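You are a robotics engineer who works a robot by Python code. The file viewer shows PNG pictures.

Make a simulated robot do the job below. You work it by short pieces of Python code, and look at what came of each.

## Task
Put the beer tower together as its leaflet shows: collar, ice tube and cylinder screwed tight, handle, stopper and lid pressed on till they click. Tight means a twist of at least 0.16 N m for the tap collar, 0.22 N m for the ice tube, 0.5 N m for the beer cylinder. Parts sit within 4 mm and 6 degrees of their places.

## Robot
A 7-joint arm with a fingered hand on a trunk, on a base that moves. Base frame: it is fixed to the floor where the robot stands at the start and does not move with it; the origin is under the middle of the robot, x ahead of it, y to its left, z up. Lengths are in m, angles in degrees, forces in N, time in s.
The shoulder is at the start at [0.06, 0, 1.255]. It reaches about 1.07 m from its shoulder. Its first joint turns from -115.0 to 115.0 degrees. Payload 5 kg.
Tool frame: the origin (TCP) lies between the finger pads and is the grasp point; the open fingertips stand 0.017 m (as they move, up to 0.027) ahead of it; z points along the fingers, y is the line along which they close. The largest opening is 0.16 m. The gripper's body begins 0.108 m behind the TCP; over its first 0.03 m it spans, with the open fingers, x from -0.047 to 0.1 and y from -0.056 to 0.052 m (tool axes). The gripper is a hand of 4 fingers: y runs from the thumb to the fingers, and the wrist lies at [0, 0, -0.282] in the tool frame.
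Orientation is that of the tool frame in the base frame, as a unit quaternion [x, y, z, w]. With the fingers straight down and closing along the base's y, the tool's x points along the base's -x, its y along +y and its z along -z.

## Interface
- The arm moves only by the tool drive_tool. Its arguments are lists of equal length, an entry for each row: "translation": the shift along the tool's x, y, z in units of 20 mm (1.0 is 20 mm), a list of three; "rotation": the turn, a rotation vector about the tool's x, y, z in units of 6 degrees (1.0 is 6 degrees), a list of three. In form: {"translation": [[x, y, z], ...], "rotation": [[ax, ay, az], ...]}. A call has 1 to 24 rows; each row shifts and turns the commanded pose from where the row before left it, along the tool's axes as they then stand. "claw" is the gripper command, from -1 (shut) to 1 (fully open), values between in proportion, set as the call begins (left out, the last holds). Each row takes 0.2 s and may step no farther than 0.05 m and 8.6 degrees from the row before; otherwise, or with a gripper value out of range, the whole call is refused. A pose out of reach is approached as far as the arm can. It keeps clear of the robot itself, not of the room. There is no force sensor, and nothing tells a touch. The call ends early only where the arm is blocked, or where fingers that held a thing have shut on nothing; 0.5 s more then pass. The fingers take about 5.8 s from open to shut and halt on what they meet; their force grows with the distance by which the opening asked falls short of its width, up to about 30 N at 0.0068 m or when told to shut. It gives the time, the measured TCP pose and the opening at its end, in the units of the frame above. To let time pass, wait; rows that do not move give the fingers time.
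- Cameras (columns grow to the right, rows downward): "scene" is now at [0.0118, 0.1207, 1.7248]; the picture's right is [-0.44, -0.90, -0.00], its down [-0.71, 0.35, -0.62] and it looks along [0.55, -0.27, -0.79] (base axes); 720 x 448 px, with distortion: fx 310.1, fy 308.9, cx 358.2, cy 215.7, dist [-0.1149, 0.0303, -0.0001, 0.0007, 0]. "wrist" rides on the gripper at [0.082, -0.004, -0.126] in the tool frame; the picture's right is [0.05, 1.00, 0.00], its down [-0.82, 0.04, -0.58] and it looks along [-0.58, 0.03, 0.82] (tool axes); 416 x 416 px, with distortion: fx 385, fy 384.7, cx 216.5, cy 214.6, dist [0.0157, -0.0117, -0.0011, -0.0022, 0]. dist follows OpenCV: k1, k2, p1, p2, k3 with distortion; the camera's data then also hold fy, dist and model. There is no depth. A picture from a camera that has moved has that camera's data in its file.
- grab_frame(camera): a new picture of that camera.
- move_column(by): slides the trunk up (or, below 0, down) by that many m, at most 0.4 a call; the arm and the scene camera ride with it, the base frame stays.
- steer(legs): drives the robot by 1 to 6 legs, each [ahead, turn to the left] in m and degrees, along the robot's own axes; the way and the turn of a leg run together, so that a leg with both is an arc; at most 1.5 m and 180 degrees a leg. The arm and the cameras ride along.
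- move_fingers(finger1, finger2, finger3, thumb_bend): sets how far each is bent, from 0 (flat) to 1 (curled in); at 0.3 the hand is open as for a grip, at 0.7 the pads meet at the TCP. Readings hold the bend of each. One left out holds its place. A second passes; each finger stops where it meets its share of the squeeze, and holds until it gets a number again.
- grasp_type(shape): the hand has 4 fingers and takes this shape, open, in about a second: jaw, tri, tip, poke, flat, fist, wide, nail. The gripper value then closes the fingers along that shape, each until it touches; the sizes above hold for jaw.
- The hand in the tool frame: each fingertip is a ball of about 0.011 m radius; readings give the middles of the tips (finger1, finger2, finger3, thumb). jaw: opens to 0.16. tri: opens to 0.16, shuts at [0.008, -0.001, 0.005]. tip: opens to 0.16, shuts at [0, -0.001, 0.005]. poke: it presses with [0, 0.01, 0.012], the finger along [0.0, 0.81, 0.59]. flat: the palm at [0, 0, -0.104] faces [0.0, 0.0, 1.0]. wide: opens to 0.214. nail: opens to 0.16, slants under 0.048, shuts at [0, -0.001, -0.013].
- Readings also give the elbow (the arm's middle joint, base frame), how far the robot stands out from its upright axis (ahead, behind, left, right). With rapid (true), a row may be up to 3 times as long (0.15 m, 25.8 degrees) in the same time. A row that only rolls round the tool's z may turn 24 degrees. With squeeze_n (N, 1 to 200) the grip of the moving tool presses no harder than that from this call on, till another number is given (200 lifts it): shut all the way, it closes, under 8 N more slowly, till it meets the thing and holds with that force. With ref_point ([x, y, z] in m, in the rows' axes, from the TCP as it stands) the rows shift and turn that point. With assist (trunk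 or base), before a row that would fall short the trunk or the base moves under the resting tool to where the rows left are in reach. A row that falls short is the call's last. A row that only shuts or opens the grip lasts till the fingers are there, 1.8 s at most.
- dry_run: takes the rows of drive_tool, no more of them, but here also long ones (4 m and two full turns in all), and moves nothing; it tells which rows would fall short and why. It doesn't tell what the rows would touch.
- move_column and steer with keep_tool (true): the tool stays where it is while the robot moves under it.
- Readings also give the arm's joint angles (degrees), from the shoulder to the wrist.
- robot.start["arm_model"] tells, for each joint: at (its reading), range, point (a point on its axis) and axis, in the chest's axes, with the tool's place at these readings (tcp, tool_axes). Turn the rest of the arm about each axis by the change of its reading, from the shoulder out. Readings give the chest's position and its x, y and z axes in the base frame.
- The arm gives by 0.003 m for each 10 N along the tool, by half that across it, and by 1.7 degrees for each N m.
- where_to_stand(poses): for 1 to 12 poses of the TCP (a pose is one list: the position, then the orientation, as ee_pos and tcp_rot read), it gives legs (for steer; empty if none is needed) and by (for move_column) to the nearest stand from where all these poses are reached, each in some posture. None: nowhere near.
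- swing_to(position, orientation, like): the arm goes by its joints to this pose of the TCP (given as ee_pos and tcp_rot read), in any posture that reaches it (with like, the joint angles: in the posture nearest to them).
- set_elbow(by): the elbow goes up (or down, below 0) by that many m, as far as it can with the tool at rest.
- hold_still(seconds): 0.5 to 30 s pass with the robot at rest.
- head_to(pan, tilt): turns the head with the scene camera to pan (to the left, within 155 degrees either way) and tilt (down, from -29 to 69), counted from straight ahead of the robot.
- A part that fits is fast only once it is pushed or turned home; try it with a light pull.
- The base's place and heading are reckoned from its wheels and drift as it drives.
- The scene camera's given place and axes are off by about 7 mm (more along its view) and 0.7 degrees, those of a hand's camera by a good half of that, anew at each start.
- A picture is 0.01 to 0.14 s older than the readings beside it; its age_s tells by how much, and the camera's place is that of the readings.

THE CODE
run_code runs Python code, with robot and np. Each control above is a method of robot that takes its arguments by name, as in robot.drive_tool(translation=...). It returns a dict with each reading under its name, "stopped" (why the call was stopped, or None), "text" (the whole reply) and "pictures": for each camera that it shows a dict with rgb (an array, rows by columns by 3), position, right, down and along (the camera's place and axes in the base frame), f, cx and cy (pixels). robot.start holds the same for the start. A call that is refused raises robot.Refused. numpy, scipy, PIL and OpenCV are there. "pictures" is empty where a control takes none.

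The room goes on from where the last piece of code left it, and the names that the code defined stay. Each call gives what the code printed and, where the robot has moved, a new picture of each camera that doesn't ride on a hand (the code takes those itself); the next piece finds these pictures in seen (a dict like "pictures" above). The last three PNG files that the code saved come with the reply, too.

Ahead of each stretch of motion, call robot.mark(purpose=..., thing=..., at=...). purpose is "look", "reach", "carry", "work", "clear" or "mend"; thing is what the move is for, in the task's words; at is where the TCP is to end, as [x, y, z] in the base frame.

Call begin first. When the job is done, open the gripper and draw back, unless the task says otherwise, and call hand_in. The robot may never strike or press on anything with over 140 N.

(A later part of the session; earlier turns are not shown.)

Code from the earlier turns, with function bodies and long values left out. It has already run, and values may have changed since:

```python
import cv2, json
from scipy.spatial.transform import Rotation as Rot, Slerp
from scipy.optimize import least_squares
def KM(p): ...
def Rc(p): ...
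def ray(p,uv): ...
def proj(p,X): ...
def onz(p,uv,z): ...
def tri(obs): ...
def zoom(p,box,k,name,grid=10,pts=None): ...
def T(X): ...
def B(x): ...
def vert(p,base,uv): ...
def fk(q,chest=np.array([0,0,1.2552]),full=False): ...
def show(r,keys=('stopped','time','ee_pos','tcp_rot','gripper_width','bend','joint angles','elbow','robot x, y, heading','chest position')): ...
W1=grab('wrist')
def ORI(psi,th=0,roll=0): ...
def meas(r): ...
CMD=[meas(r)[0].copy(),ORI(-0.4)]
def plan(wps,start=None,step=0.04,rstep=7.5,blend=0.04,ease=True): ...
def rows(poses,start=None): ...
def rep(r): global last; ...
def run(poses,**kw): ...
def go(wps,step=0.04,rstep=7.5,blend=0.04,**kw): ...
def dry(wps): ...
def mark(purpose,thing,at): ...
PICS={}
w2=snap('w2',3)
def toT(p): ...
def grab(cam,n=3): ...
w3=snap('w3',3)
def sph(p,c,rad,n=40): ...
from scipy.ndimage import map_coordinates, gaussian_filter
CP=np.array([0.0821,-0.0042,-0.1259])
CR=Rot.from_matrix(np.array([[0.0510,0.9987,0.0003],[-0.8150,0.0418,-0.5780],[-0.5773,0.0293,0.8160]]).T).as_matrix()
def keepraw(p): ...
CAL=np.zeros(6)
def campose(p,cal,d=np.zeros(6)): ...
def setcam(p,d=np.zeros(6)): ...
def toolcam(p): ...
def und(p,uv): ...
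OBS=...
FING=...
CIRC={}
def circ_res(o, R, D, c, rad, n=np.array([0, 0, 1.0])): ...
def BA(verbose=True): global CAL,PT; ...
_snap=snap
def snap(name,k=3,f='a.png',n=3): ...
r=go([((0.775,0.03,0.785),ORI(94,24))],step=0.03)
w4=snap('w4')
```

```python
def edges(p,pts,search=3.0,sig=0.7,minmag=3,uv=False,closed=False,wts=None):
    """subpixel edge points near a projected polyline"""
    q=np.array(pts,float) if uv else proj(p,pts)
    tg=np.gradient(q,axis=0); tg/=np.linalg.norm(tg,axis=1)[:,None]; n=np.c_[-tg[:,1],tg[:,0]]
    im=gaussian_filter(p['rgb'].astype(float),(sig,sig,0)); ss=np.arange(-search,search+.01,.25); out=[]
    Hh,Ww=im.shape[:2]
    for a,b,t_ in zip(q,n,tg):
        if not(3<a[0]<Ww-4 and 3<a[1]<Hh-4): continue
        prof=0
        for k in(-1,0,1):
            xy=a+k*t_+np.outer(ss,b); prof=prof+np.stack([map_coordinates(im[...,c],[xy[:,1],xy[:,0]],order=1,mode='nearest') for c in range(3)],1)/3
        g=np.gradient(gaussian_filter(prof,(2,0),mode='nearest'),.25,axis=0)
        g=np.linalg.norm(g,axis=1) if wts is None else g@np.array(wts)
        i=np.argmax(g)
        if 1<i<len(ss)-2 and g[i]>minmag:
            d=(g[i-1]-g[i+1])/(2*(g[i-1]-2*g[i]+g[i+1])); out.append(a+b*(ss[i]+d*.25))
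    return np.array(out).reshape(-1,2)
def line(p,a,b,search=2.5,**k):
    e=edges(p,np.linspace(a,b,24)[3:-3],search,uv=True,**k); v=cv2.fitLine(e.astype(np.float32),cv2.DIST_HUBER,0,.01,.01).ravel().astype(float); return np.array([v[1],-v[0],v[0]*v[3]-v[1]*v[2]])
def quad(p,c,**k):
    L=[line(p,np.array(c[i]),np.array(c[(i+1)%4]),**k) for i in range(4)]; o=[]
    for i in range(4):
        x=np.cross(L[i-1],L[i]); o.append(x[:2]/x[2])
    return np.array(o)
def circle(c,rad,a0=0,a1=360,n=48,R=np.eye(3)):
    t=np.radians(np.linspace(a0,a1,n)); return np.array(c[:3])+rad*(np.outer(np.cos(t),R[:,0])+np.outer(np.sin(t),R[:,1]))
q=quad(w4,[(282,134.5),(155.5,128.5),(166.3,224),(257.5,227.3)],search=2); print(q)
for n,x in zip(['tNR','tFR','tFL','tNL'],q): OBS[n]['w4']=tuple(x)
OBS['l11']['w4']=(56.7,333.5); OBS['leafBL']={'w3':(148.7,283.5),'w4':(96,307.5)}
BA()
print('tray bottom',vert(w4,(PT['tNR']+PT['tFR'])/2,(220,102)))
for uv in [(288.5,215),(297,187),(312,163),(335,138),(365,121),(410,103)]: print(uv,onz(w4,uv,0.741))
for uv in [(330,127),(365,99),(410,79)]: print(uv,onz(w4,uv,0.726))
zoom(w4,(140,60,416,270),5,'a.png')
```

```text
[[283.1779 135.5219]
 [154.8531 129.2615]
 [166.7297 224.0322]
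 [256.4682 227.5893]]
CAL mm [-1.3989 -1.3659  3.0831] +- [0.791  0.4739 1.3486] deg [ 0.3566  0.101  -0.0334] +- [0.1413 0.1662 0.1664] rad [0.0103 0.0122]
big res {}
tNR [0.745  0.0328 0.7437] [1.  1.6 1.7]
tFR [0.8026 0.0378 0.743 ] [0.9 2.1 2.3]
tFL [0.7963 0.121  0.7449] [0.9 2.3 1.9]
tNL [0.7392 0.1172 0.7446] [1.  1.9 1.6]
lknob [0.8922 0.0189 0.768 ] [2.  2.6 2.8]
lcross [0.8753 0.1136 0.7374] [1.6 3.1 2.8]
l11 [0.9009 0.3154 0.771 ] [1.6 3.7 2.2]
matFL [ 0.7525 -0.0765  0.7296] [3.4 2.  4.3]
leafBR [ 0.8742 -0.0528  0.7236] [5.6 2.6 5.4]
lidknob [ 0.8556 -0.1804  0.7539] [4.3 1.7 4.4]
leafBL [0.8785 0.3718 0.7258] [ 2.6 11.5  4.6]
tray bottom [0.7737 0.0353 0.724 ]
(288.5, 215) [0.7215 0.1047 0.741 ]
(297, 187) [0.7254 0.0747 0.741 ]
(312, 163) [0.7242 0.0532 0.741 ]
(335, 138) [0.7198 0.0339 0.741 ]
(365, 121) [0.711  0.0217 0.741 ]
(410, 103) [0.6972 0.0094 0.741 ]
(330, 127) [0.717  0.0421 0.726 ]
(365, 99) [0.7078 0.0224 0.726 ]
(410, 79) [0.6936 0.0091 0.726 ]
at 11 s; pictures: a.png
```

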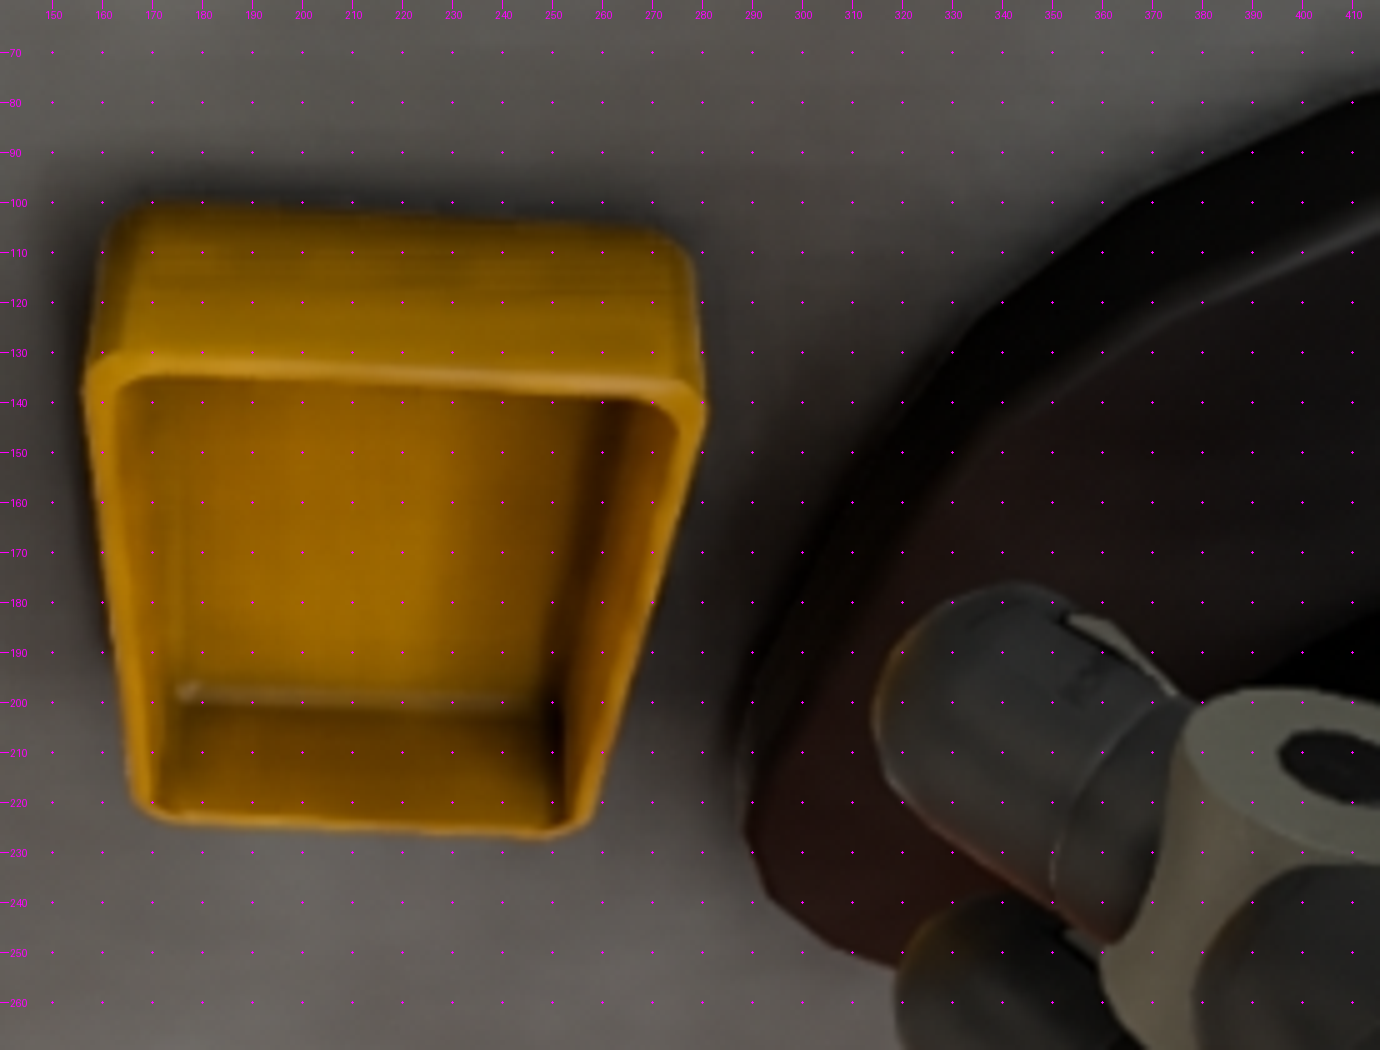

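```python
r=robot.move_fingers(finger2=0.555); print(r['fingertips'],r['bend'])
f2=np.array([0,r['fingertips'][1][1],0.006])
Rg=ORI(94.3,23,-3)
wp=[(np.array(b)-Rg@f2,Rg) for b in [(0.729,0.0525,0.754),(0.7325,0.0535,0.745),(0.739,0.054,0.7435),(0.740,0.054,0.739)]]
poses=plan(wp[:1],step=0.015)+wp[1:]
r=run(poses,squeeze_n=15)
w5=snap('w5'); print(r['fingertips'],r['bend'])
print([CMD[0]+CMD[1]@np.array(t) for t in r['fingertips']])
```

```text
[[0.0299, 0.1256, -0.0154], [-0.0006, 0.0414, 0.006], [-0.0307, 0.056, 0.0058], [-0.0001, -0.0533, 0.0043]] [0.0, 0.55, 0.47, 0.45]
t 14.0 stop None pos [0.7806 0.055  0.743 ] err mm [-1.1 -0.6  0.5] rot err [-0.04  0.24  0.02] w 0.167 q [6.2, 76.2, -1.0, 70.7, 18.2, 53.8, 128.5] elbow [ 0.5587 -0.0188  1.3096] chest z 1.2563
[[0.0299, 0.1256, -0.0154], [-0.0006, 0.0414, 0.006], [-0.0307, 0.056, 0.0058], [0.0002, -0.0531, 0.0026]] [0.0, 0.55, 0.47, 0.47]
[array([0.6601, 0.0103, 0.751 ]), array([0.74  , 0.0546, 0.7392]), array([0.7234, 0.0807, 0.7519]), array([0.8343, 0.0615, 0.7375])]
at 14 s; pictures: scene, a.png
```

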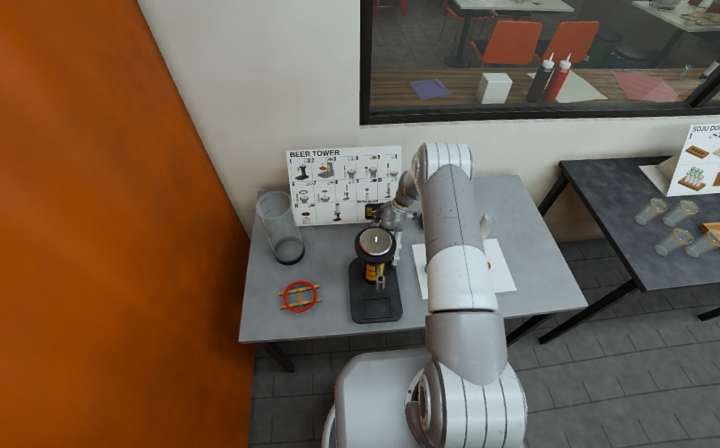

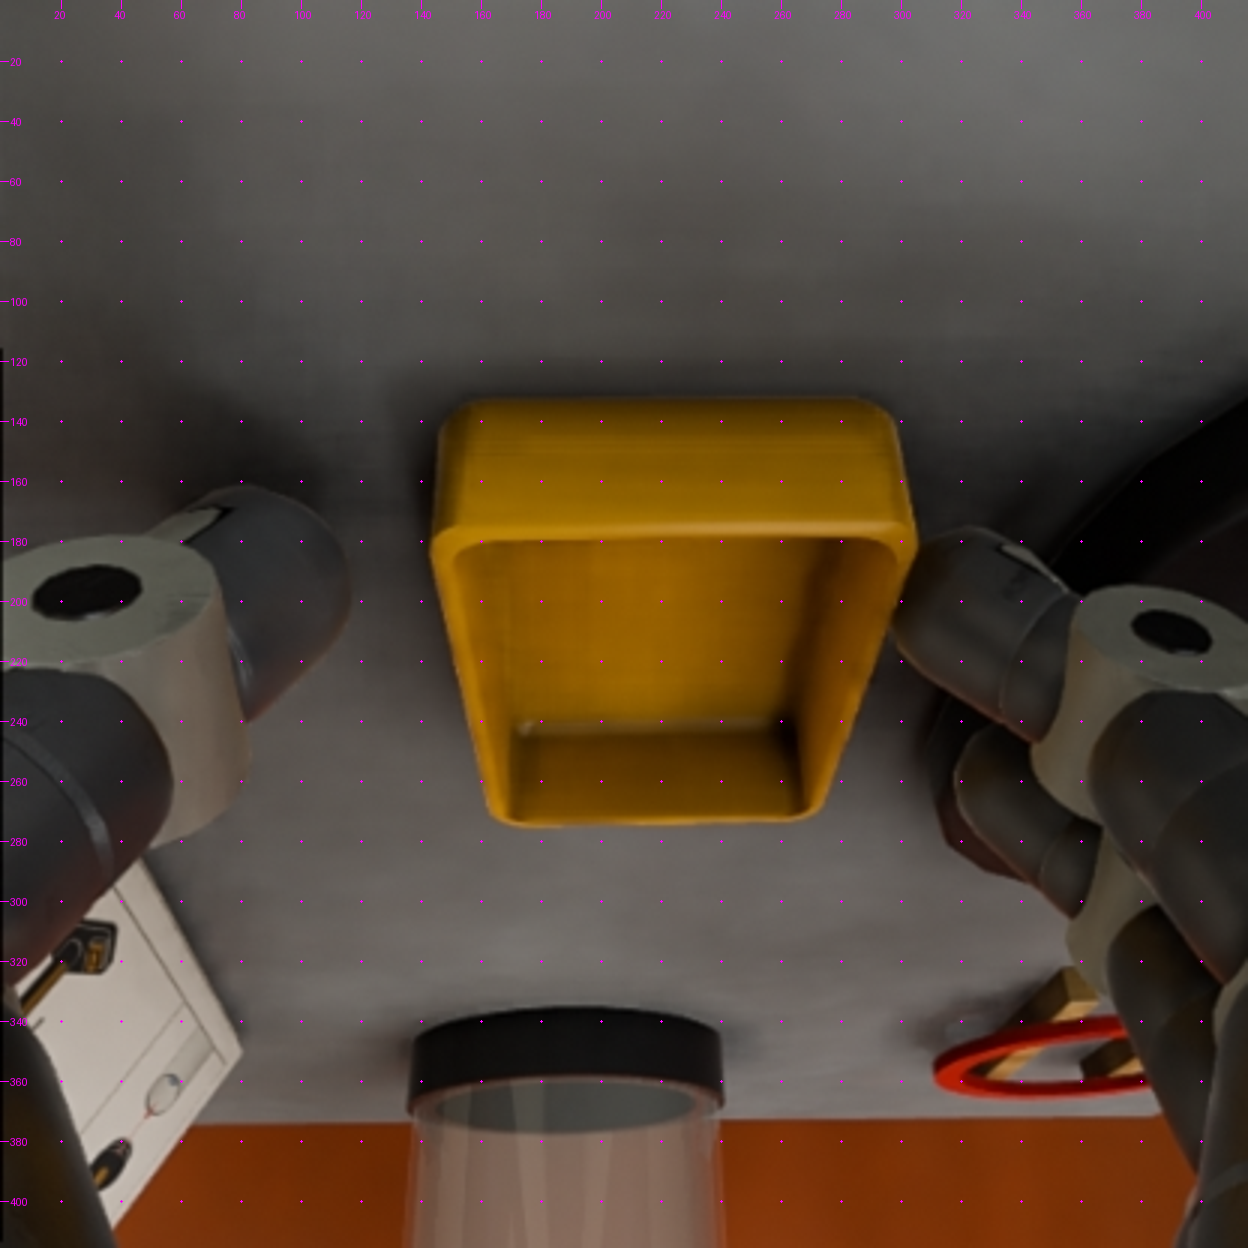

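```python
q=quad(w5,[(307,173),(141.5,175),(164,275.3),(272.5,273)],search=2); print(q)
X=np.array([onz(w5,x,0.744) for x in q]); print(X, np.linalg.norm(X-np.roll(X,1,0),axis=1)); d=X[2]+X[3]-X[0]-X[1]; print(np.degrees(np.arctan2(d[1],d[0])))
print('tool',w5['tool'][0]); print('bottom',vert(w5,(X[0]+X[1])/2,(222,132.3)))
```

```text
[[308.4184 172.7535]
 [140.5987 175.1878]
 [163.9725 274.954 ]
 [271.8565 273.4721]]
[[0.7533 0.0304 0.744 ]
 [0.8094 0.0377 0.744 ]
 [0.799  0.1208 0.744 ]
 [0.7429 0.1148 0.744 ]] [0.085  0.0566 0.0837 0.0564]
97.06249090574413
tool [0.7801 0.0544 0.7434]
bottom [0.7816 0.0341 0.7248]
at 14 s; pictures: none, as the robot has not moved
```

```python
r=robot.move_fingers(finger2=0.66,thumb_bend=0.66); rep(r); print(r['fingertips'],r['bend'])
w6=snap('w6',2)
```

```text
t 15.2 stop None pos [0.7818 0.0544 0.7451] err mm [ 0.1 -1.3  2.6] rot err [-0.06 -0.01 -0.03] w 0.1526 q [6.3, 76.1, -1.0, 70.7, 18.3, 53.8, 128.5] elbow [ 0.559  -0.0175  1.3084] chest z 1.2564
[[0.0299, 0.1256, -0.0154], [0.0001, 0.0387, 0.0094], [-0.0307, 0.056, 0.0058], [0.0005, -0.0366, 0.0061]] [0.0, 0.55, 0.47, 0.6]
at 15 s; pictures: scene, a.png
```

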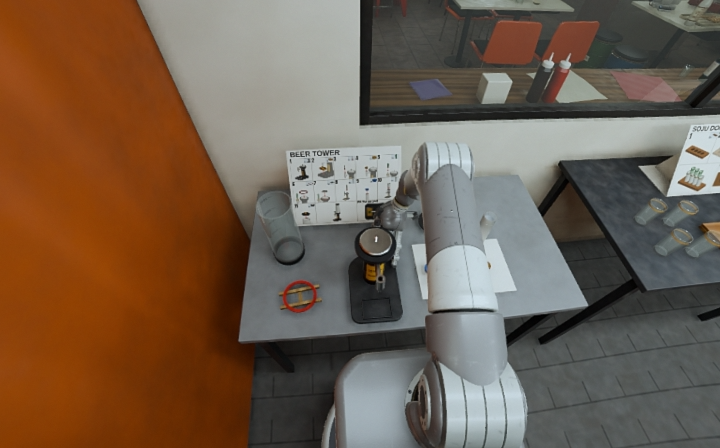

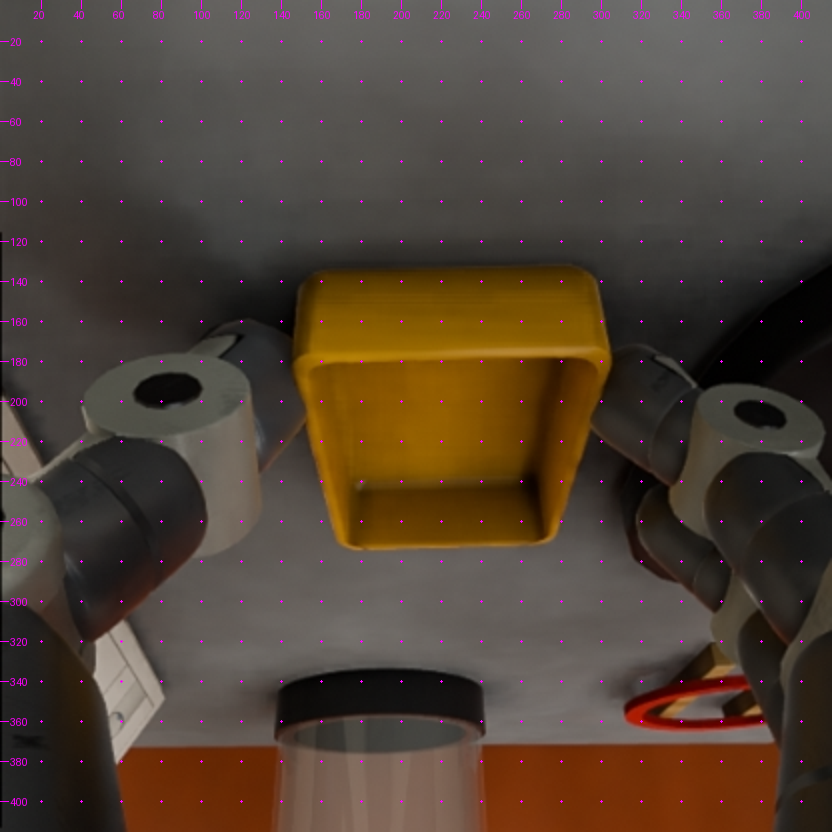

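```python
mark('carry','drip tray',(0.51,0.062,0.76))
r=go([((0.783,0.052,0.785),Rg),((0.75,-0.055,0.84),Rg),((0.60,-0.055,0.85),ORI(89,23,-3))],step=0.035)
w7=snap('w7'); print(r['fingertips'],r['bend'])
```

```text
t 17.8 stop None pos [ 0.5999 -0.0555  0.8502] err mm [-0.1 -0.5  0.2] rot err [-0.1   0.09  0.32] w 0.152 q [23.9, 50.0, 0.7, 112.7, 24.6, 40.3, 113.9] elbow [ 0.4674 -0.1038  1.4722] chest z 1.256
[[0.0299, 0.1256, -0.0154], [-0.0002, 0.0398, 0.0088], [-0.0307, 0.056, 0.0058], [0.0005, -0.0372, 0.0077]] [0.0, 0.55, 0.47, 0.61]
at 18 s; pictures: scene, a.png
```

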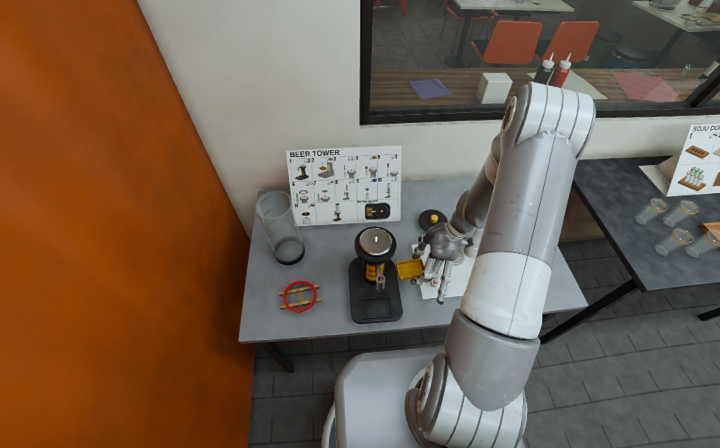

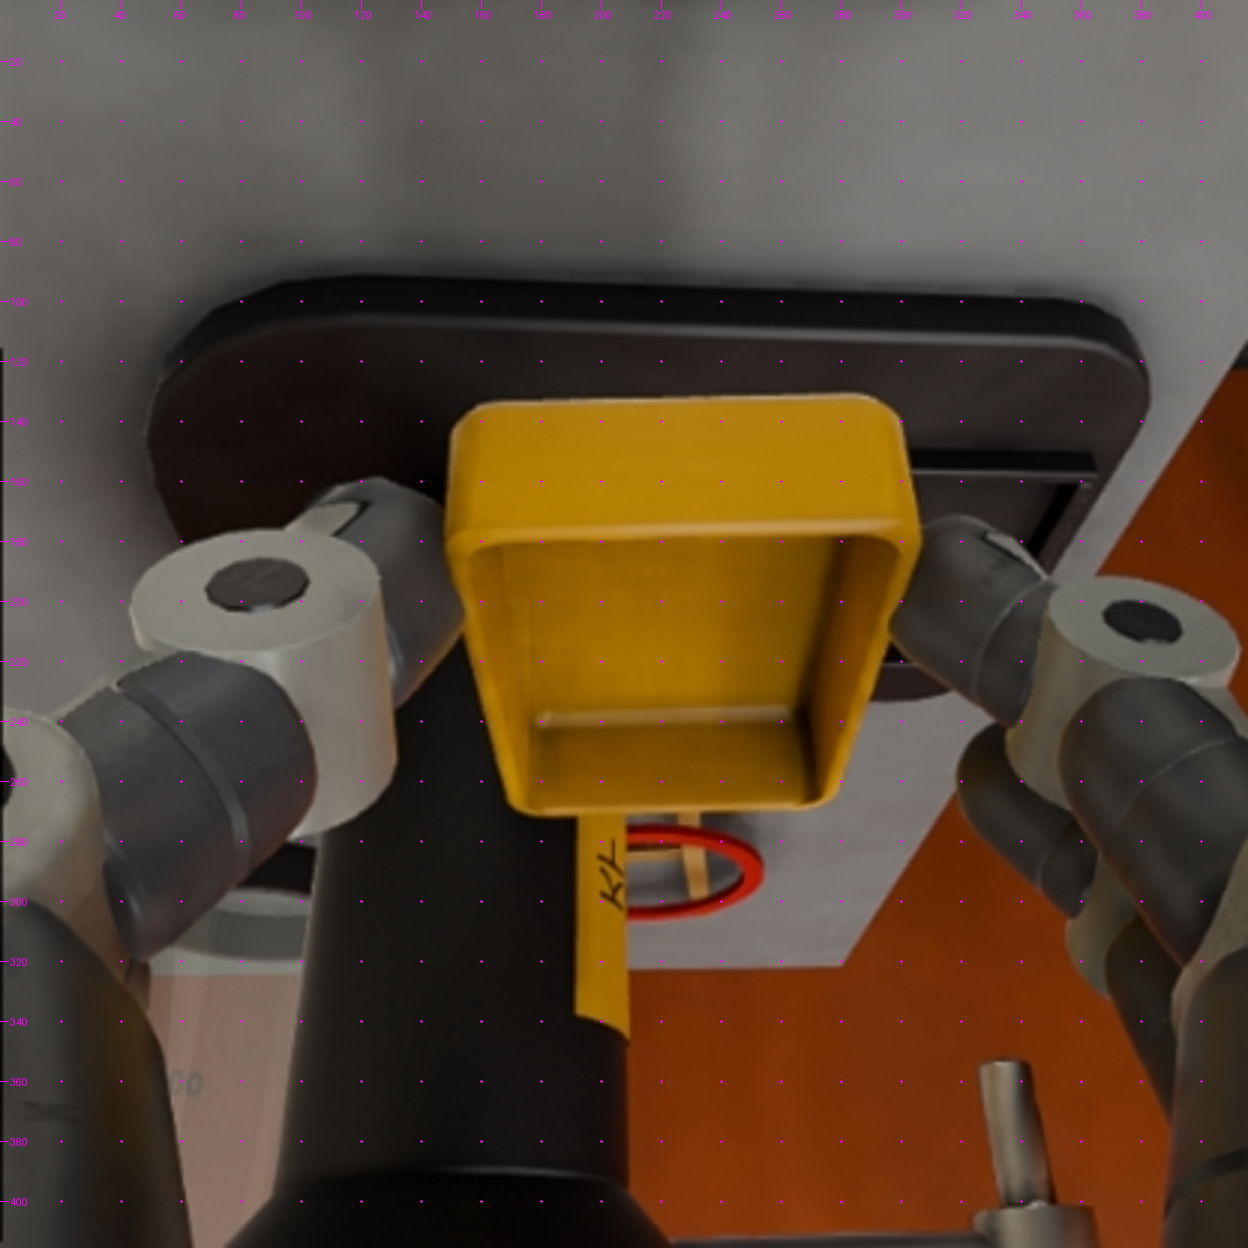

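```python
TW,TL,THt=0.0568,0.0843,0.0192
def trayfit(p,c0,b0,b1):
    q=quad(p,c0,search=2.5); e=edges(p,np.linspace(b0,b1,12),2.5,uv=True); tc=toolcam(p)
    M=np.array([[-TW/2,-TL/2,0],[TW/2,-TL/2,0],[TW/2,TL/2,0],[-TW/2,TL/2,0]])
    R0=Rg.T@Rot.from_euler('z',7,degrees=True).as_matrix(); D=und(p,e)@Rc(tc).T
    def f(x):
        R=R0@Rot.from_rotvec(x[3:]).as_matrix(); a=x[:3]+R@np.array([0,-TL/2,-THt]); n=np.cross(R[:,0],a-tc['position']); n/=np.linalg.norm(n)
        return np.r_[(proj(tc,x[:3]+M@R.T)-q).ravel(),D@n*385*.4]
    so=least_squares(f,np.r_[Rg.T@np.array([0,.022,0]),0,0,0]); print('res',np.abs(so.fun).max())
    return so.x[:3],R0@Rot.from_rotvec(so.x[3:]).as_matrix()
t5,R5=trayfit(w5,[(307,173),(141.5,175),(164,275.3),(272.5,273)],(162,132.5),(280,132))
t7,R7=trayfit(w7,[(308,171.5),(146.5,175.5),(171,272),(278,268.5)],(165,133.5),(283,131))
for t_,R_ in((t5,R5),(t7,R7)): print(t_,Rg@t_,Rot.from_matrix(Rg@R_).as_euler('xyz',degrees=True))
print(onz(w7,(140,91),.7245),onz(w7,(340,99),.7245))
r=go([((0.52,-0.04,0.84),ORI(86,24,-3)),((0.513,0.025,0.825),ORI(86,24,-3))],step=0.035)
w8=snap('w8')
```

```text
res 0.898445851501549
res 0.4970710171415931
[-0.0206  0.002   0.0086] [-0.0041  0.022   0.0002] [-0.0746 -0.8023  7.0112]
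[-0.0217  0.0039  0.0117] [-0.0063  0.0241 -0.0021] [-0.4732 -0.3266  7.8864]
[ 0.644  -0.0035  0.7245] [ 0.5069 -0.001   0.7245]
t 19.4 stop None pos [0.512  0.0241 0.8249] err mm [-1.  -0.9 -0.1] rot err [-0.31 -0.09  0.34] w 0.1463 q [31.4, 50.7, 13.0, 130.0, 42.5, 17.9, 109.1] elbow [ 0.4565 -0.1398  1.4686] chest z 1.2556
at 19 s; pictures: scene, a.png
```

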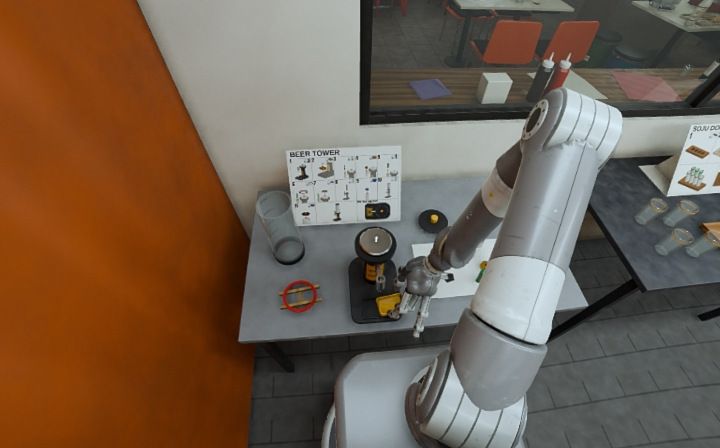

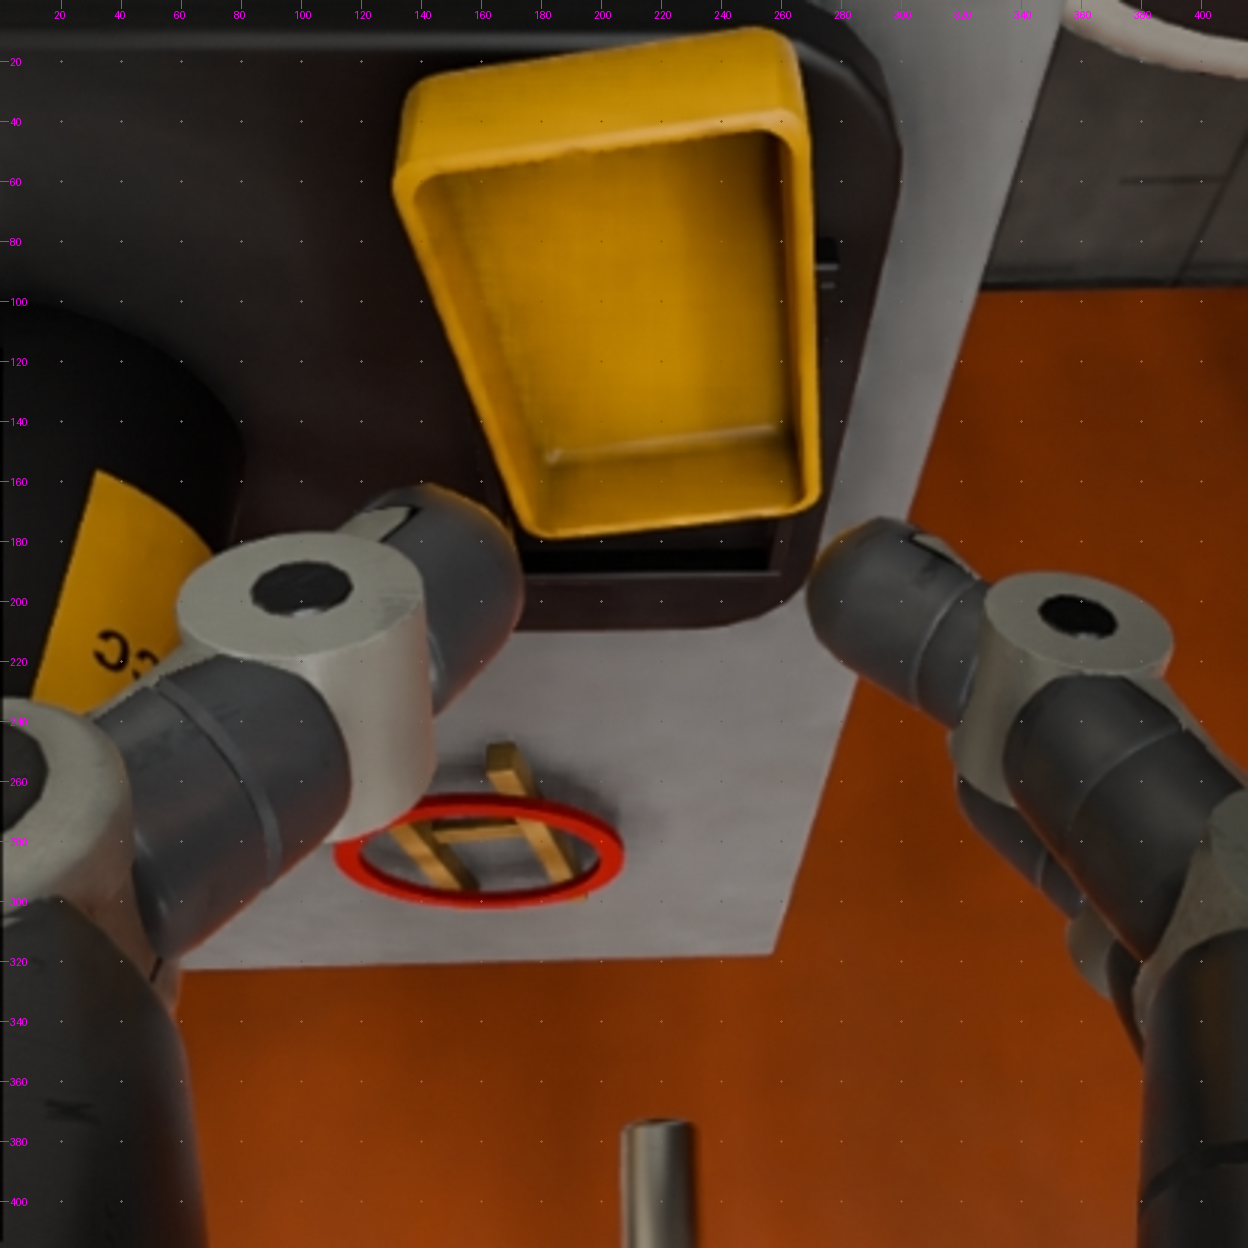

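```python
print(r['text'])
w9=snap('w9'); S3=grab('scene'); zoom(S3,(330,220,470,350),8,'b.png')
```

```text
time: 19.4
ee_pos: [0.4742, -0.1945, 0.8249]
tcp_rot: [-0.504, 0.839, 0.126, 0.164]
gripper_width: 0.1463
shape: fingers
bend: [0.0, 0.6, 0.47, 0.63]
fingertips: [[0.0299, 0.1256, -0.0154], [0.0002, 0.0314, 0.0082], [-0.0307, 0.056, 0.0058], [0.0, -0.0314, 0.0054]]
joint angles: [31.4, 50.7, 13.0, 130.0, 42.5, 17.9, 109.1]
elbow: [0.3547, -0.3196, 1.4686]
joints allow a turn about the tool's z of: [100.0, -360.0]
trunk travel left (down, up): [-0.864, 0.126]
robot x, y, heading: [0.1175, -0.0231, -25.6]
stands out: [0.479, 0.302, 0.345, 0.345]
chest position: [0.1176, -0.0244, 1.2556]
chest axes: [[0.9035, -0.4286, -0.0002], [0.4286, 0.9035, 0.0001], [0.0002, -0.0002, 1.0]]
head pan, tilt: [-4.0, 52.0]
at 19 s; pictures: a.png, b.png
```

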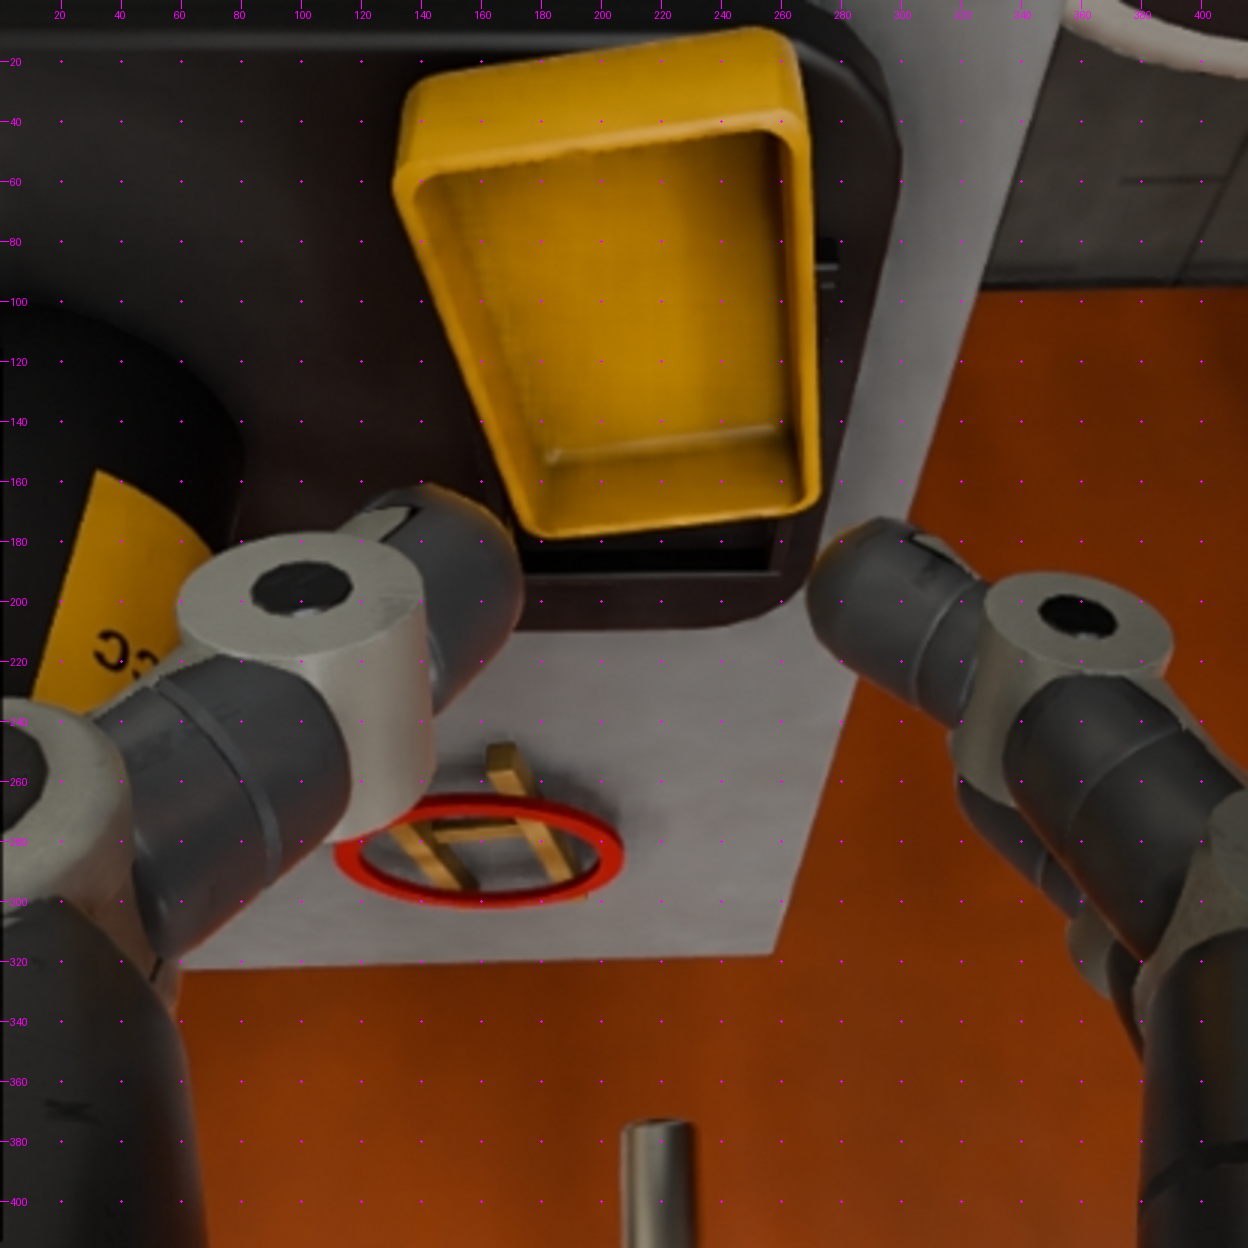

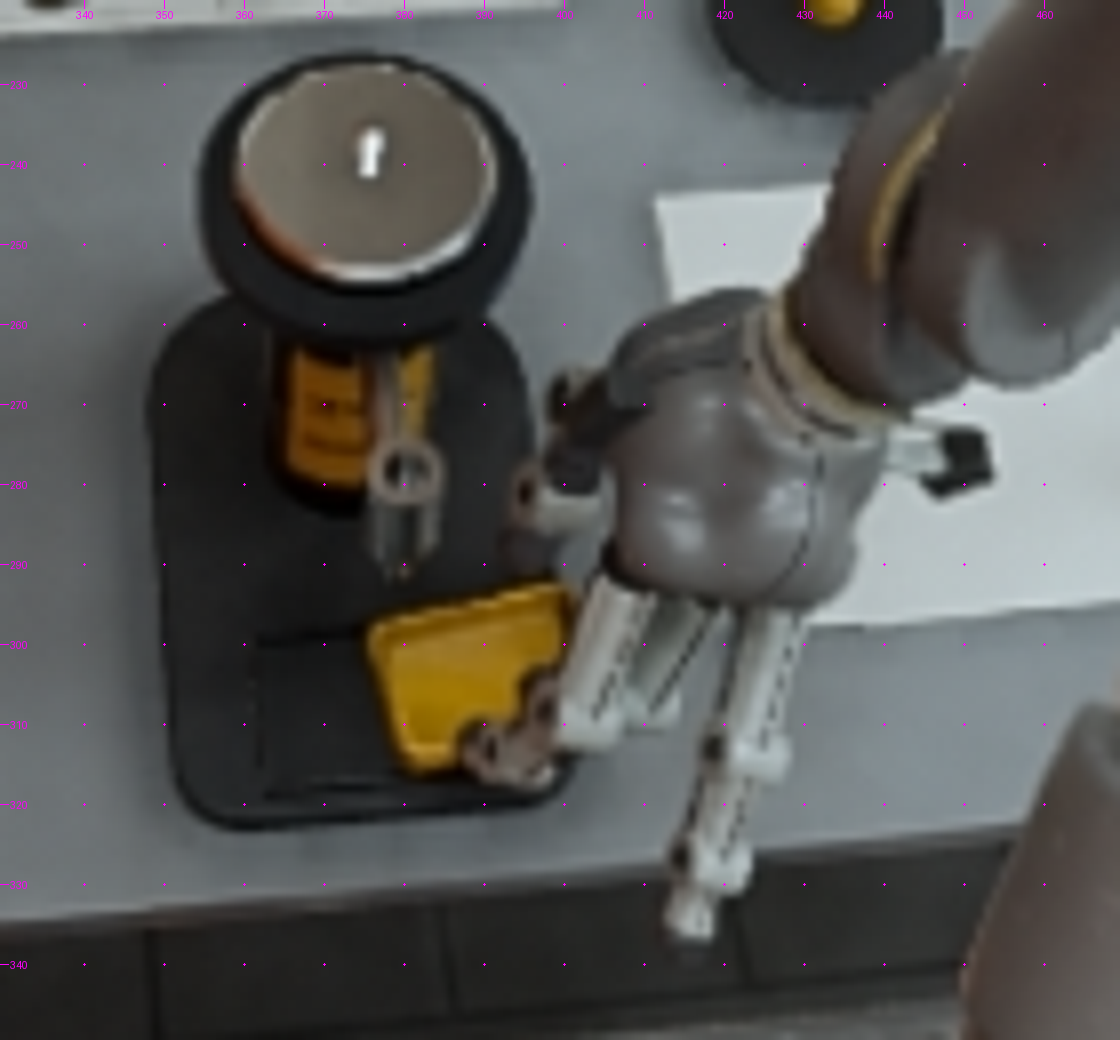

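```python
mark('mend','drip tray',CMD[0])
r=robot.hold_still(seconds=0.6); rep(r)
w9=snap('w9'); print(r['fingertips'],r['bend'])
t6,R6=trayfit(w6,[(307,173),(145,176),(169,274),(277,271)],(165,134),(283,132))
for t_,R_ in((t5,R5),(t6,R6),(t7,R7)): print(t_,Rg@t_,Rot.from_matrix(Rg@R_).as_euler('xyz',degrees=True))
for p,t_,R_ in((w6,t6,R6),(w7,t7,R7)): print([R_.T@(np.array(p['r']['fingertips'][i])-t_) for i in(1,3)])
```

```text
t 20.1 stop None pos [0.5119 0.024  0.8251] err mm [-1.1 -1.   0.1] rot err [-0.2  -0.13  0.23] w 0.1453 q [31.5, 50.8, 13.0, 130.0, 42.4, 18.0, 109.1] elbow [ 0.4565 -0.1398  1.4686] chest z 1.2556
[[0.0299, 0.1256, -0.0154], [-0.0004, 0.0301, 0.0082], [-0.0307, 0.056, 0.0058], [-0.0003, -0.03, 0.0056]] [0.0, 0.6, 0.47, 0.63]
res 1.049124052384684
[-0.0206  0.002   0.0086] [-0.0041  0.022   0.0002] [-0.0746 -0.8023  7.0112]
[-0.0223  0.0035  0.0116] [-0.006   0.0246 -0.0018] [ 0.107  -0.8025  7.9994]
[-0.0217  0.0039  0.0117] [-0.0063  0.0241 -0.0021] [-0.4732 -0.3266  7.8864]
[array([-0.0365, -0.0199, -0.0045]), array([ 0.0387, -0.0249, -0.0063])]
[array([-0.037 , -0.0194, -0.0039]), array([ 0.0398, -0.0236, -0.0073])]
at 20 s; pictures: scene, a.png
```

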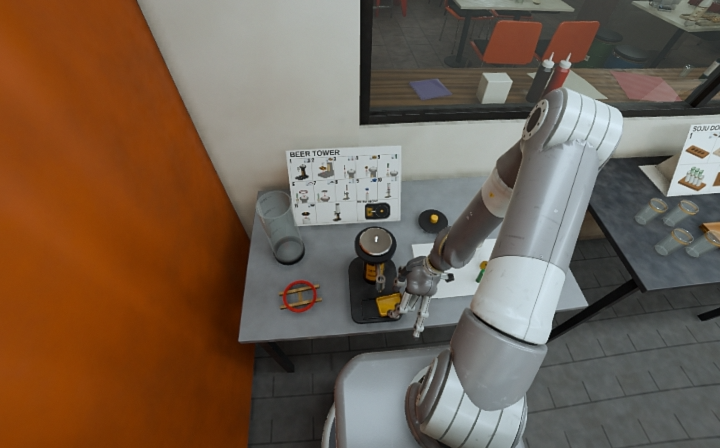

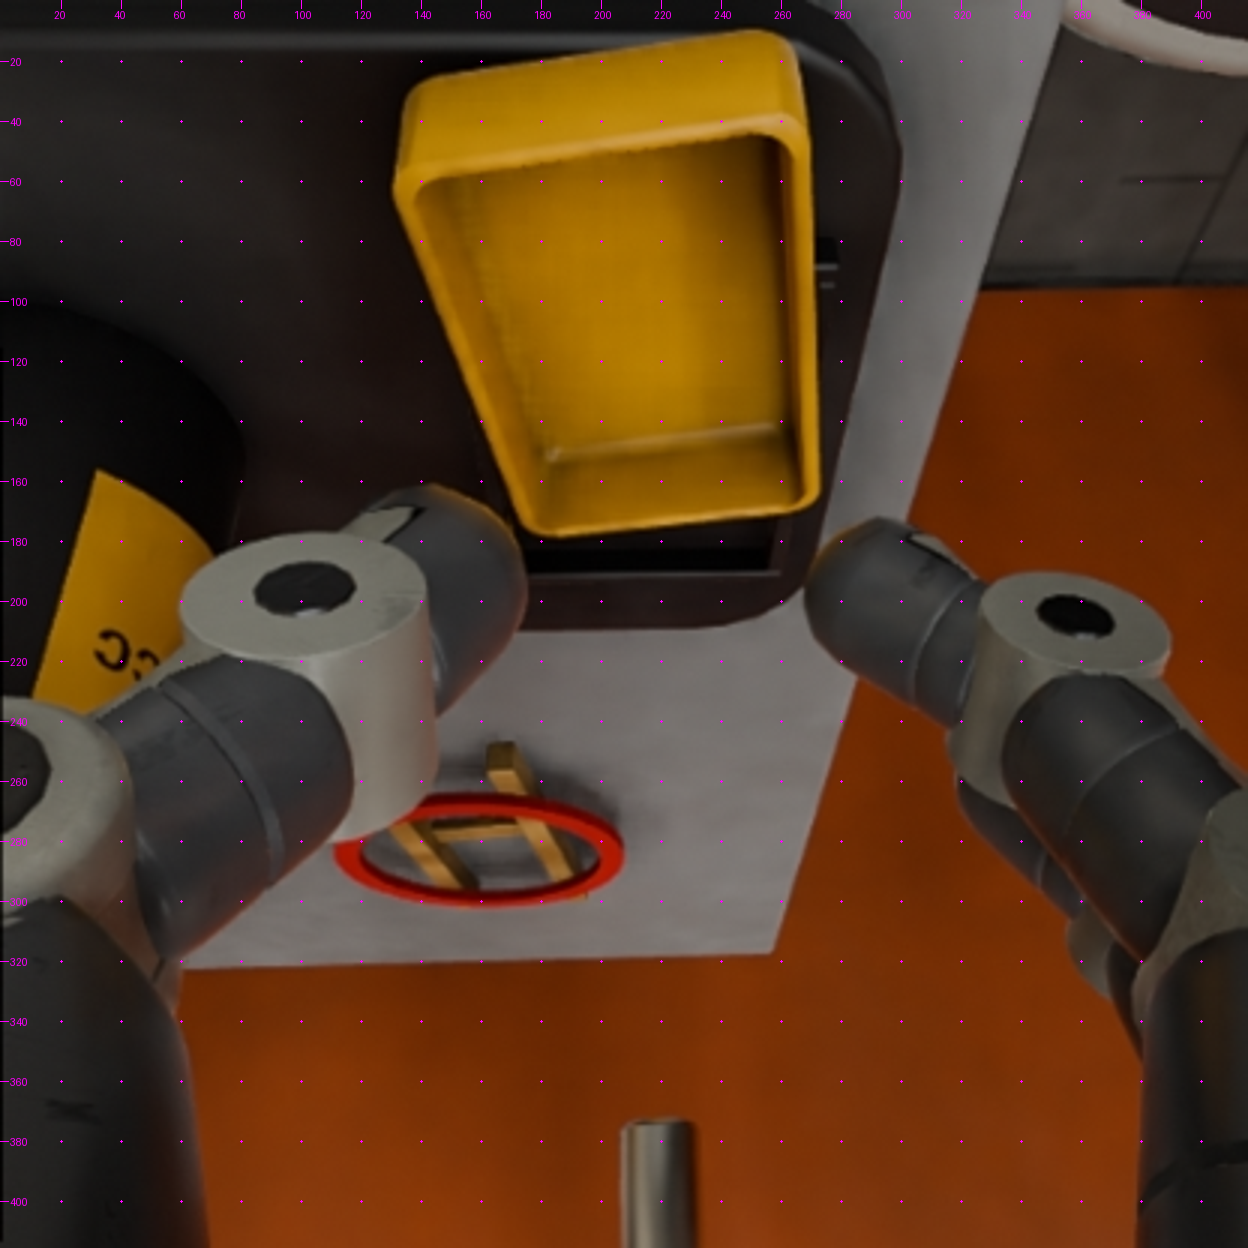

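```python
t9,R9=trayfit(w9,[(268,35),(128.5,58),(175.5,179.5),(273,168)],(145,25),(245,10.5))
pp,R=w9['tool']; print(pp,pp+R@t9,Rot.from_matrix(R@R9).as_euler('xyz',degrees=True))
def gam(p,g=0.5):
    q=dict(p); q['rgb']=(255*(p['rgb']/255.)**g).astype(np.uint8); return q
zoom(gam(w9),(150,0,330,220),5,'a.png')
zoom(gam(w2),(320,0,416,110),10,'b.png',grid=5)
zoom(gam(w7),(280,85,400,240),7,'c.png',grid=10)
```

```text
res 0.7028412029068818
[0.5136 0.0246 0.8247] [0.5149 0.038  0.7682] [-0.0509 -0.9081  8.3565]
at 20 s; pictures: a.png, b.png, c.png
```

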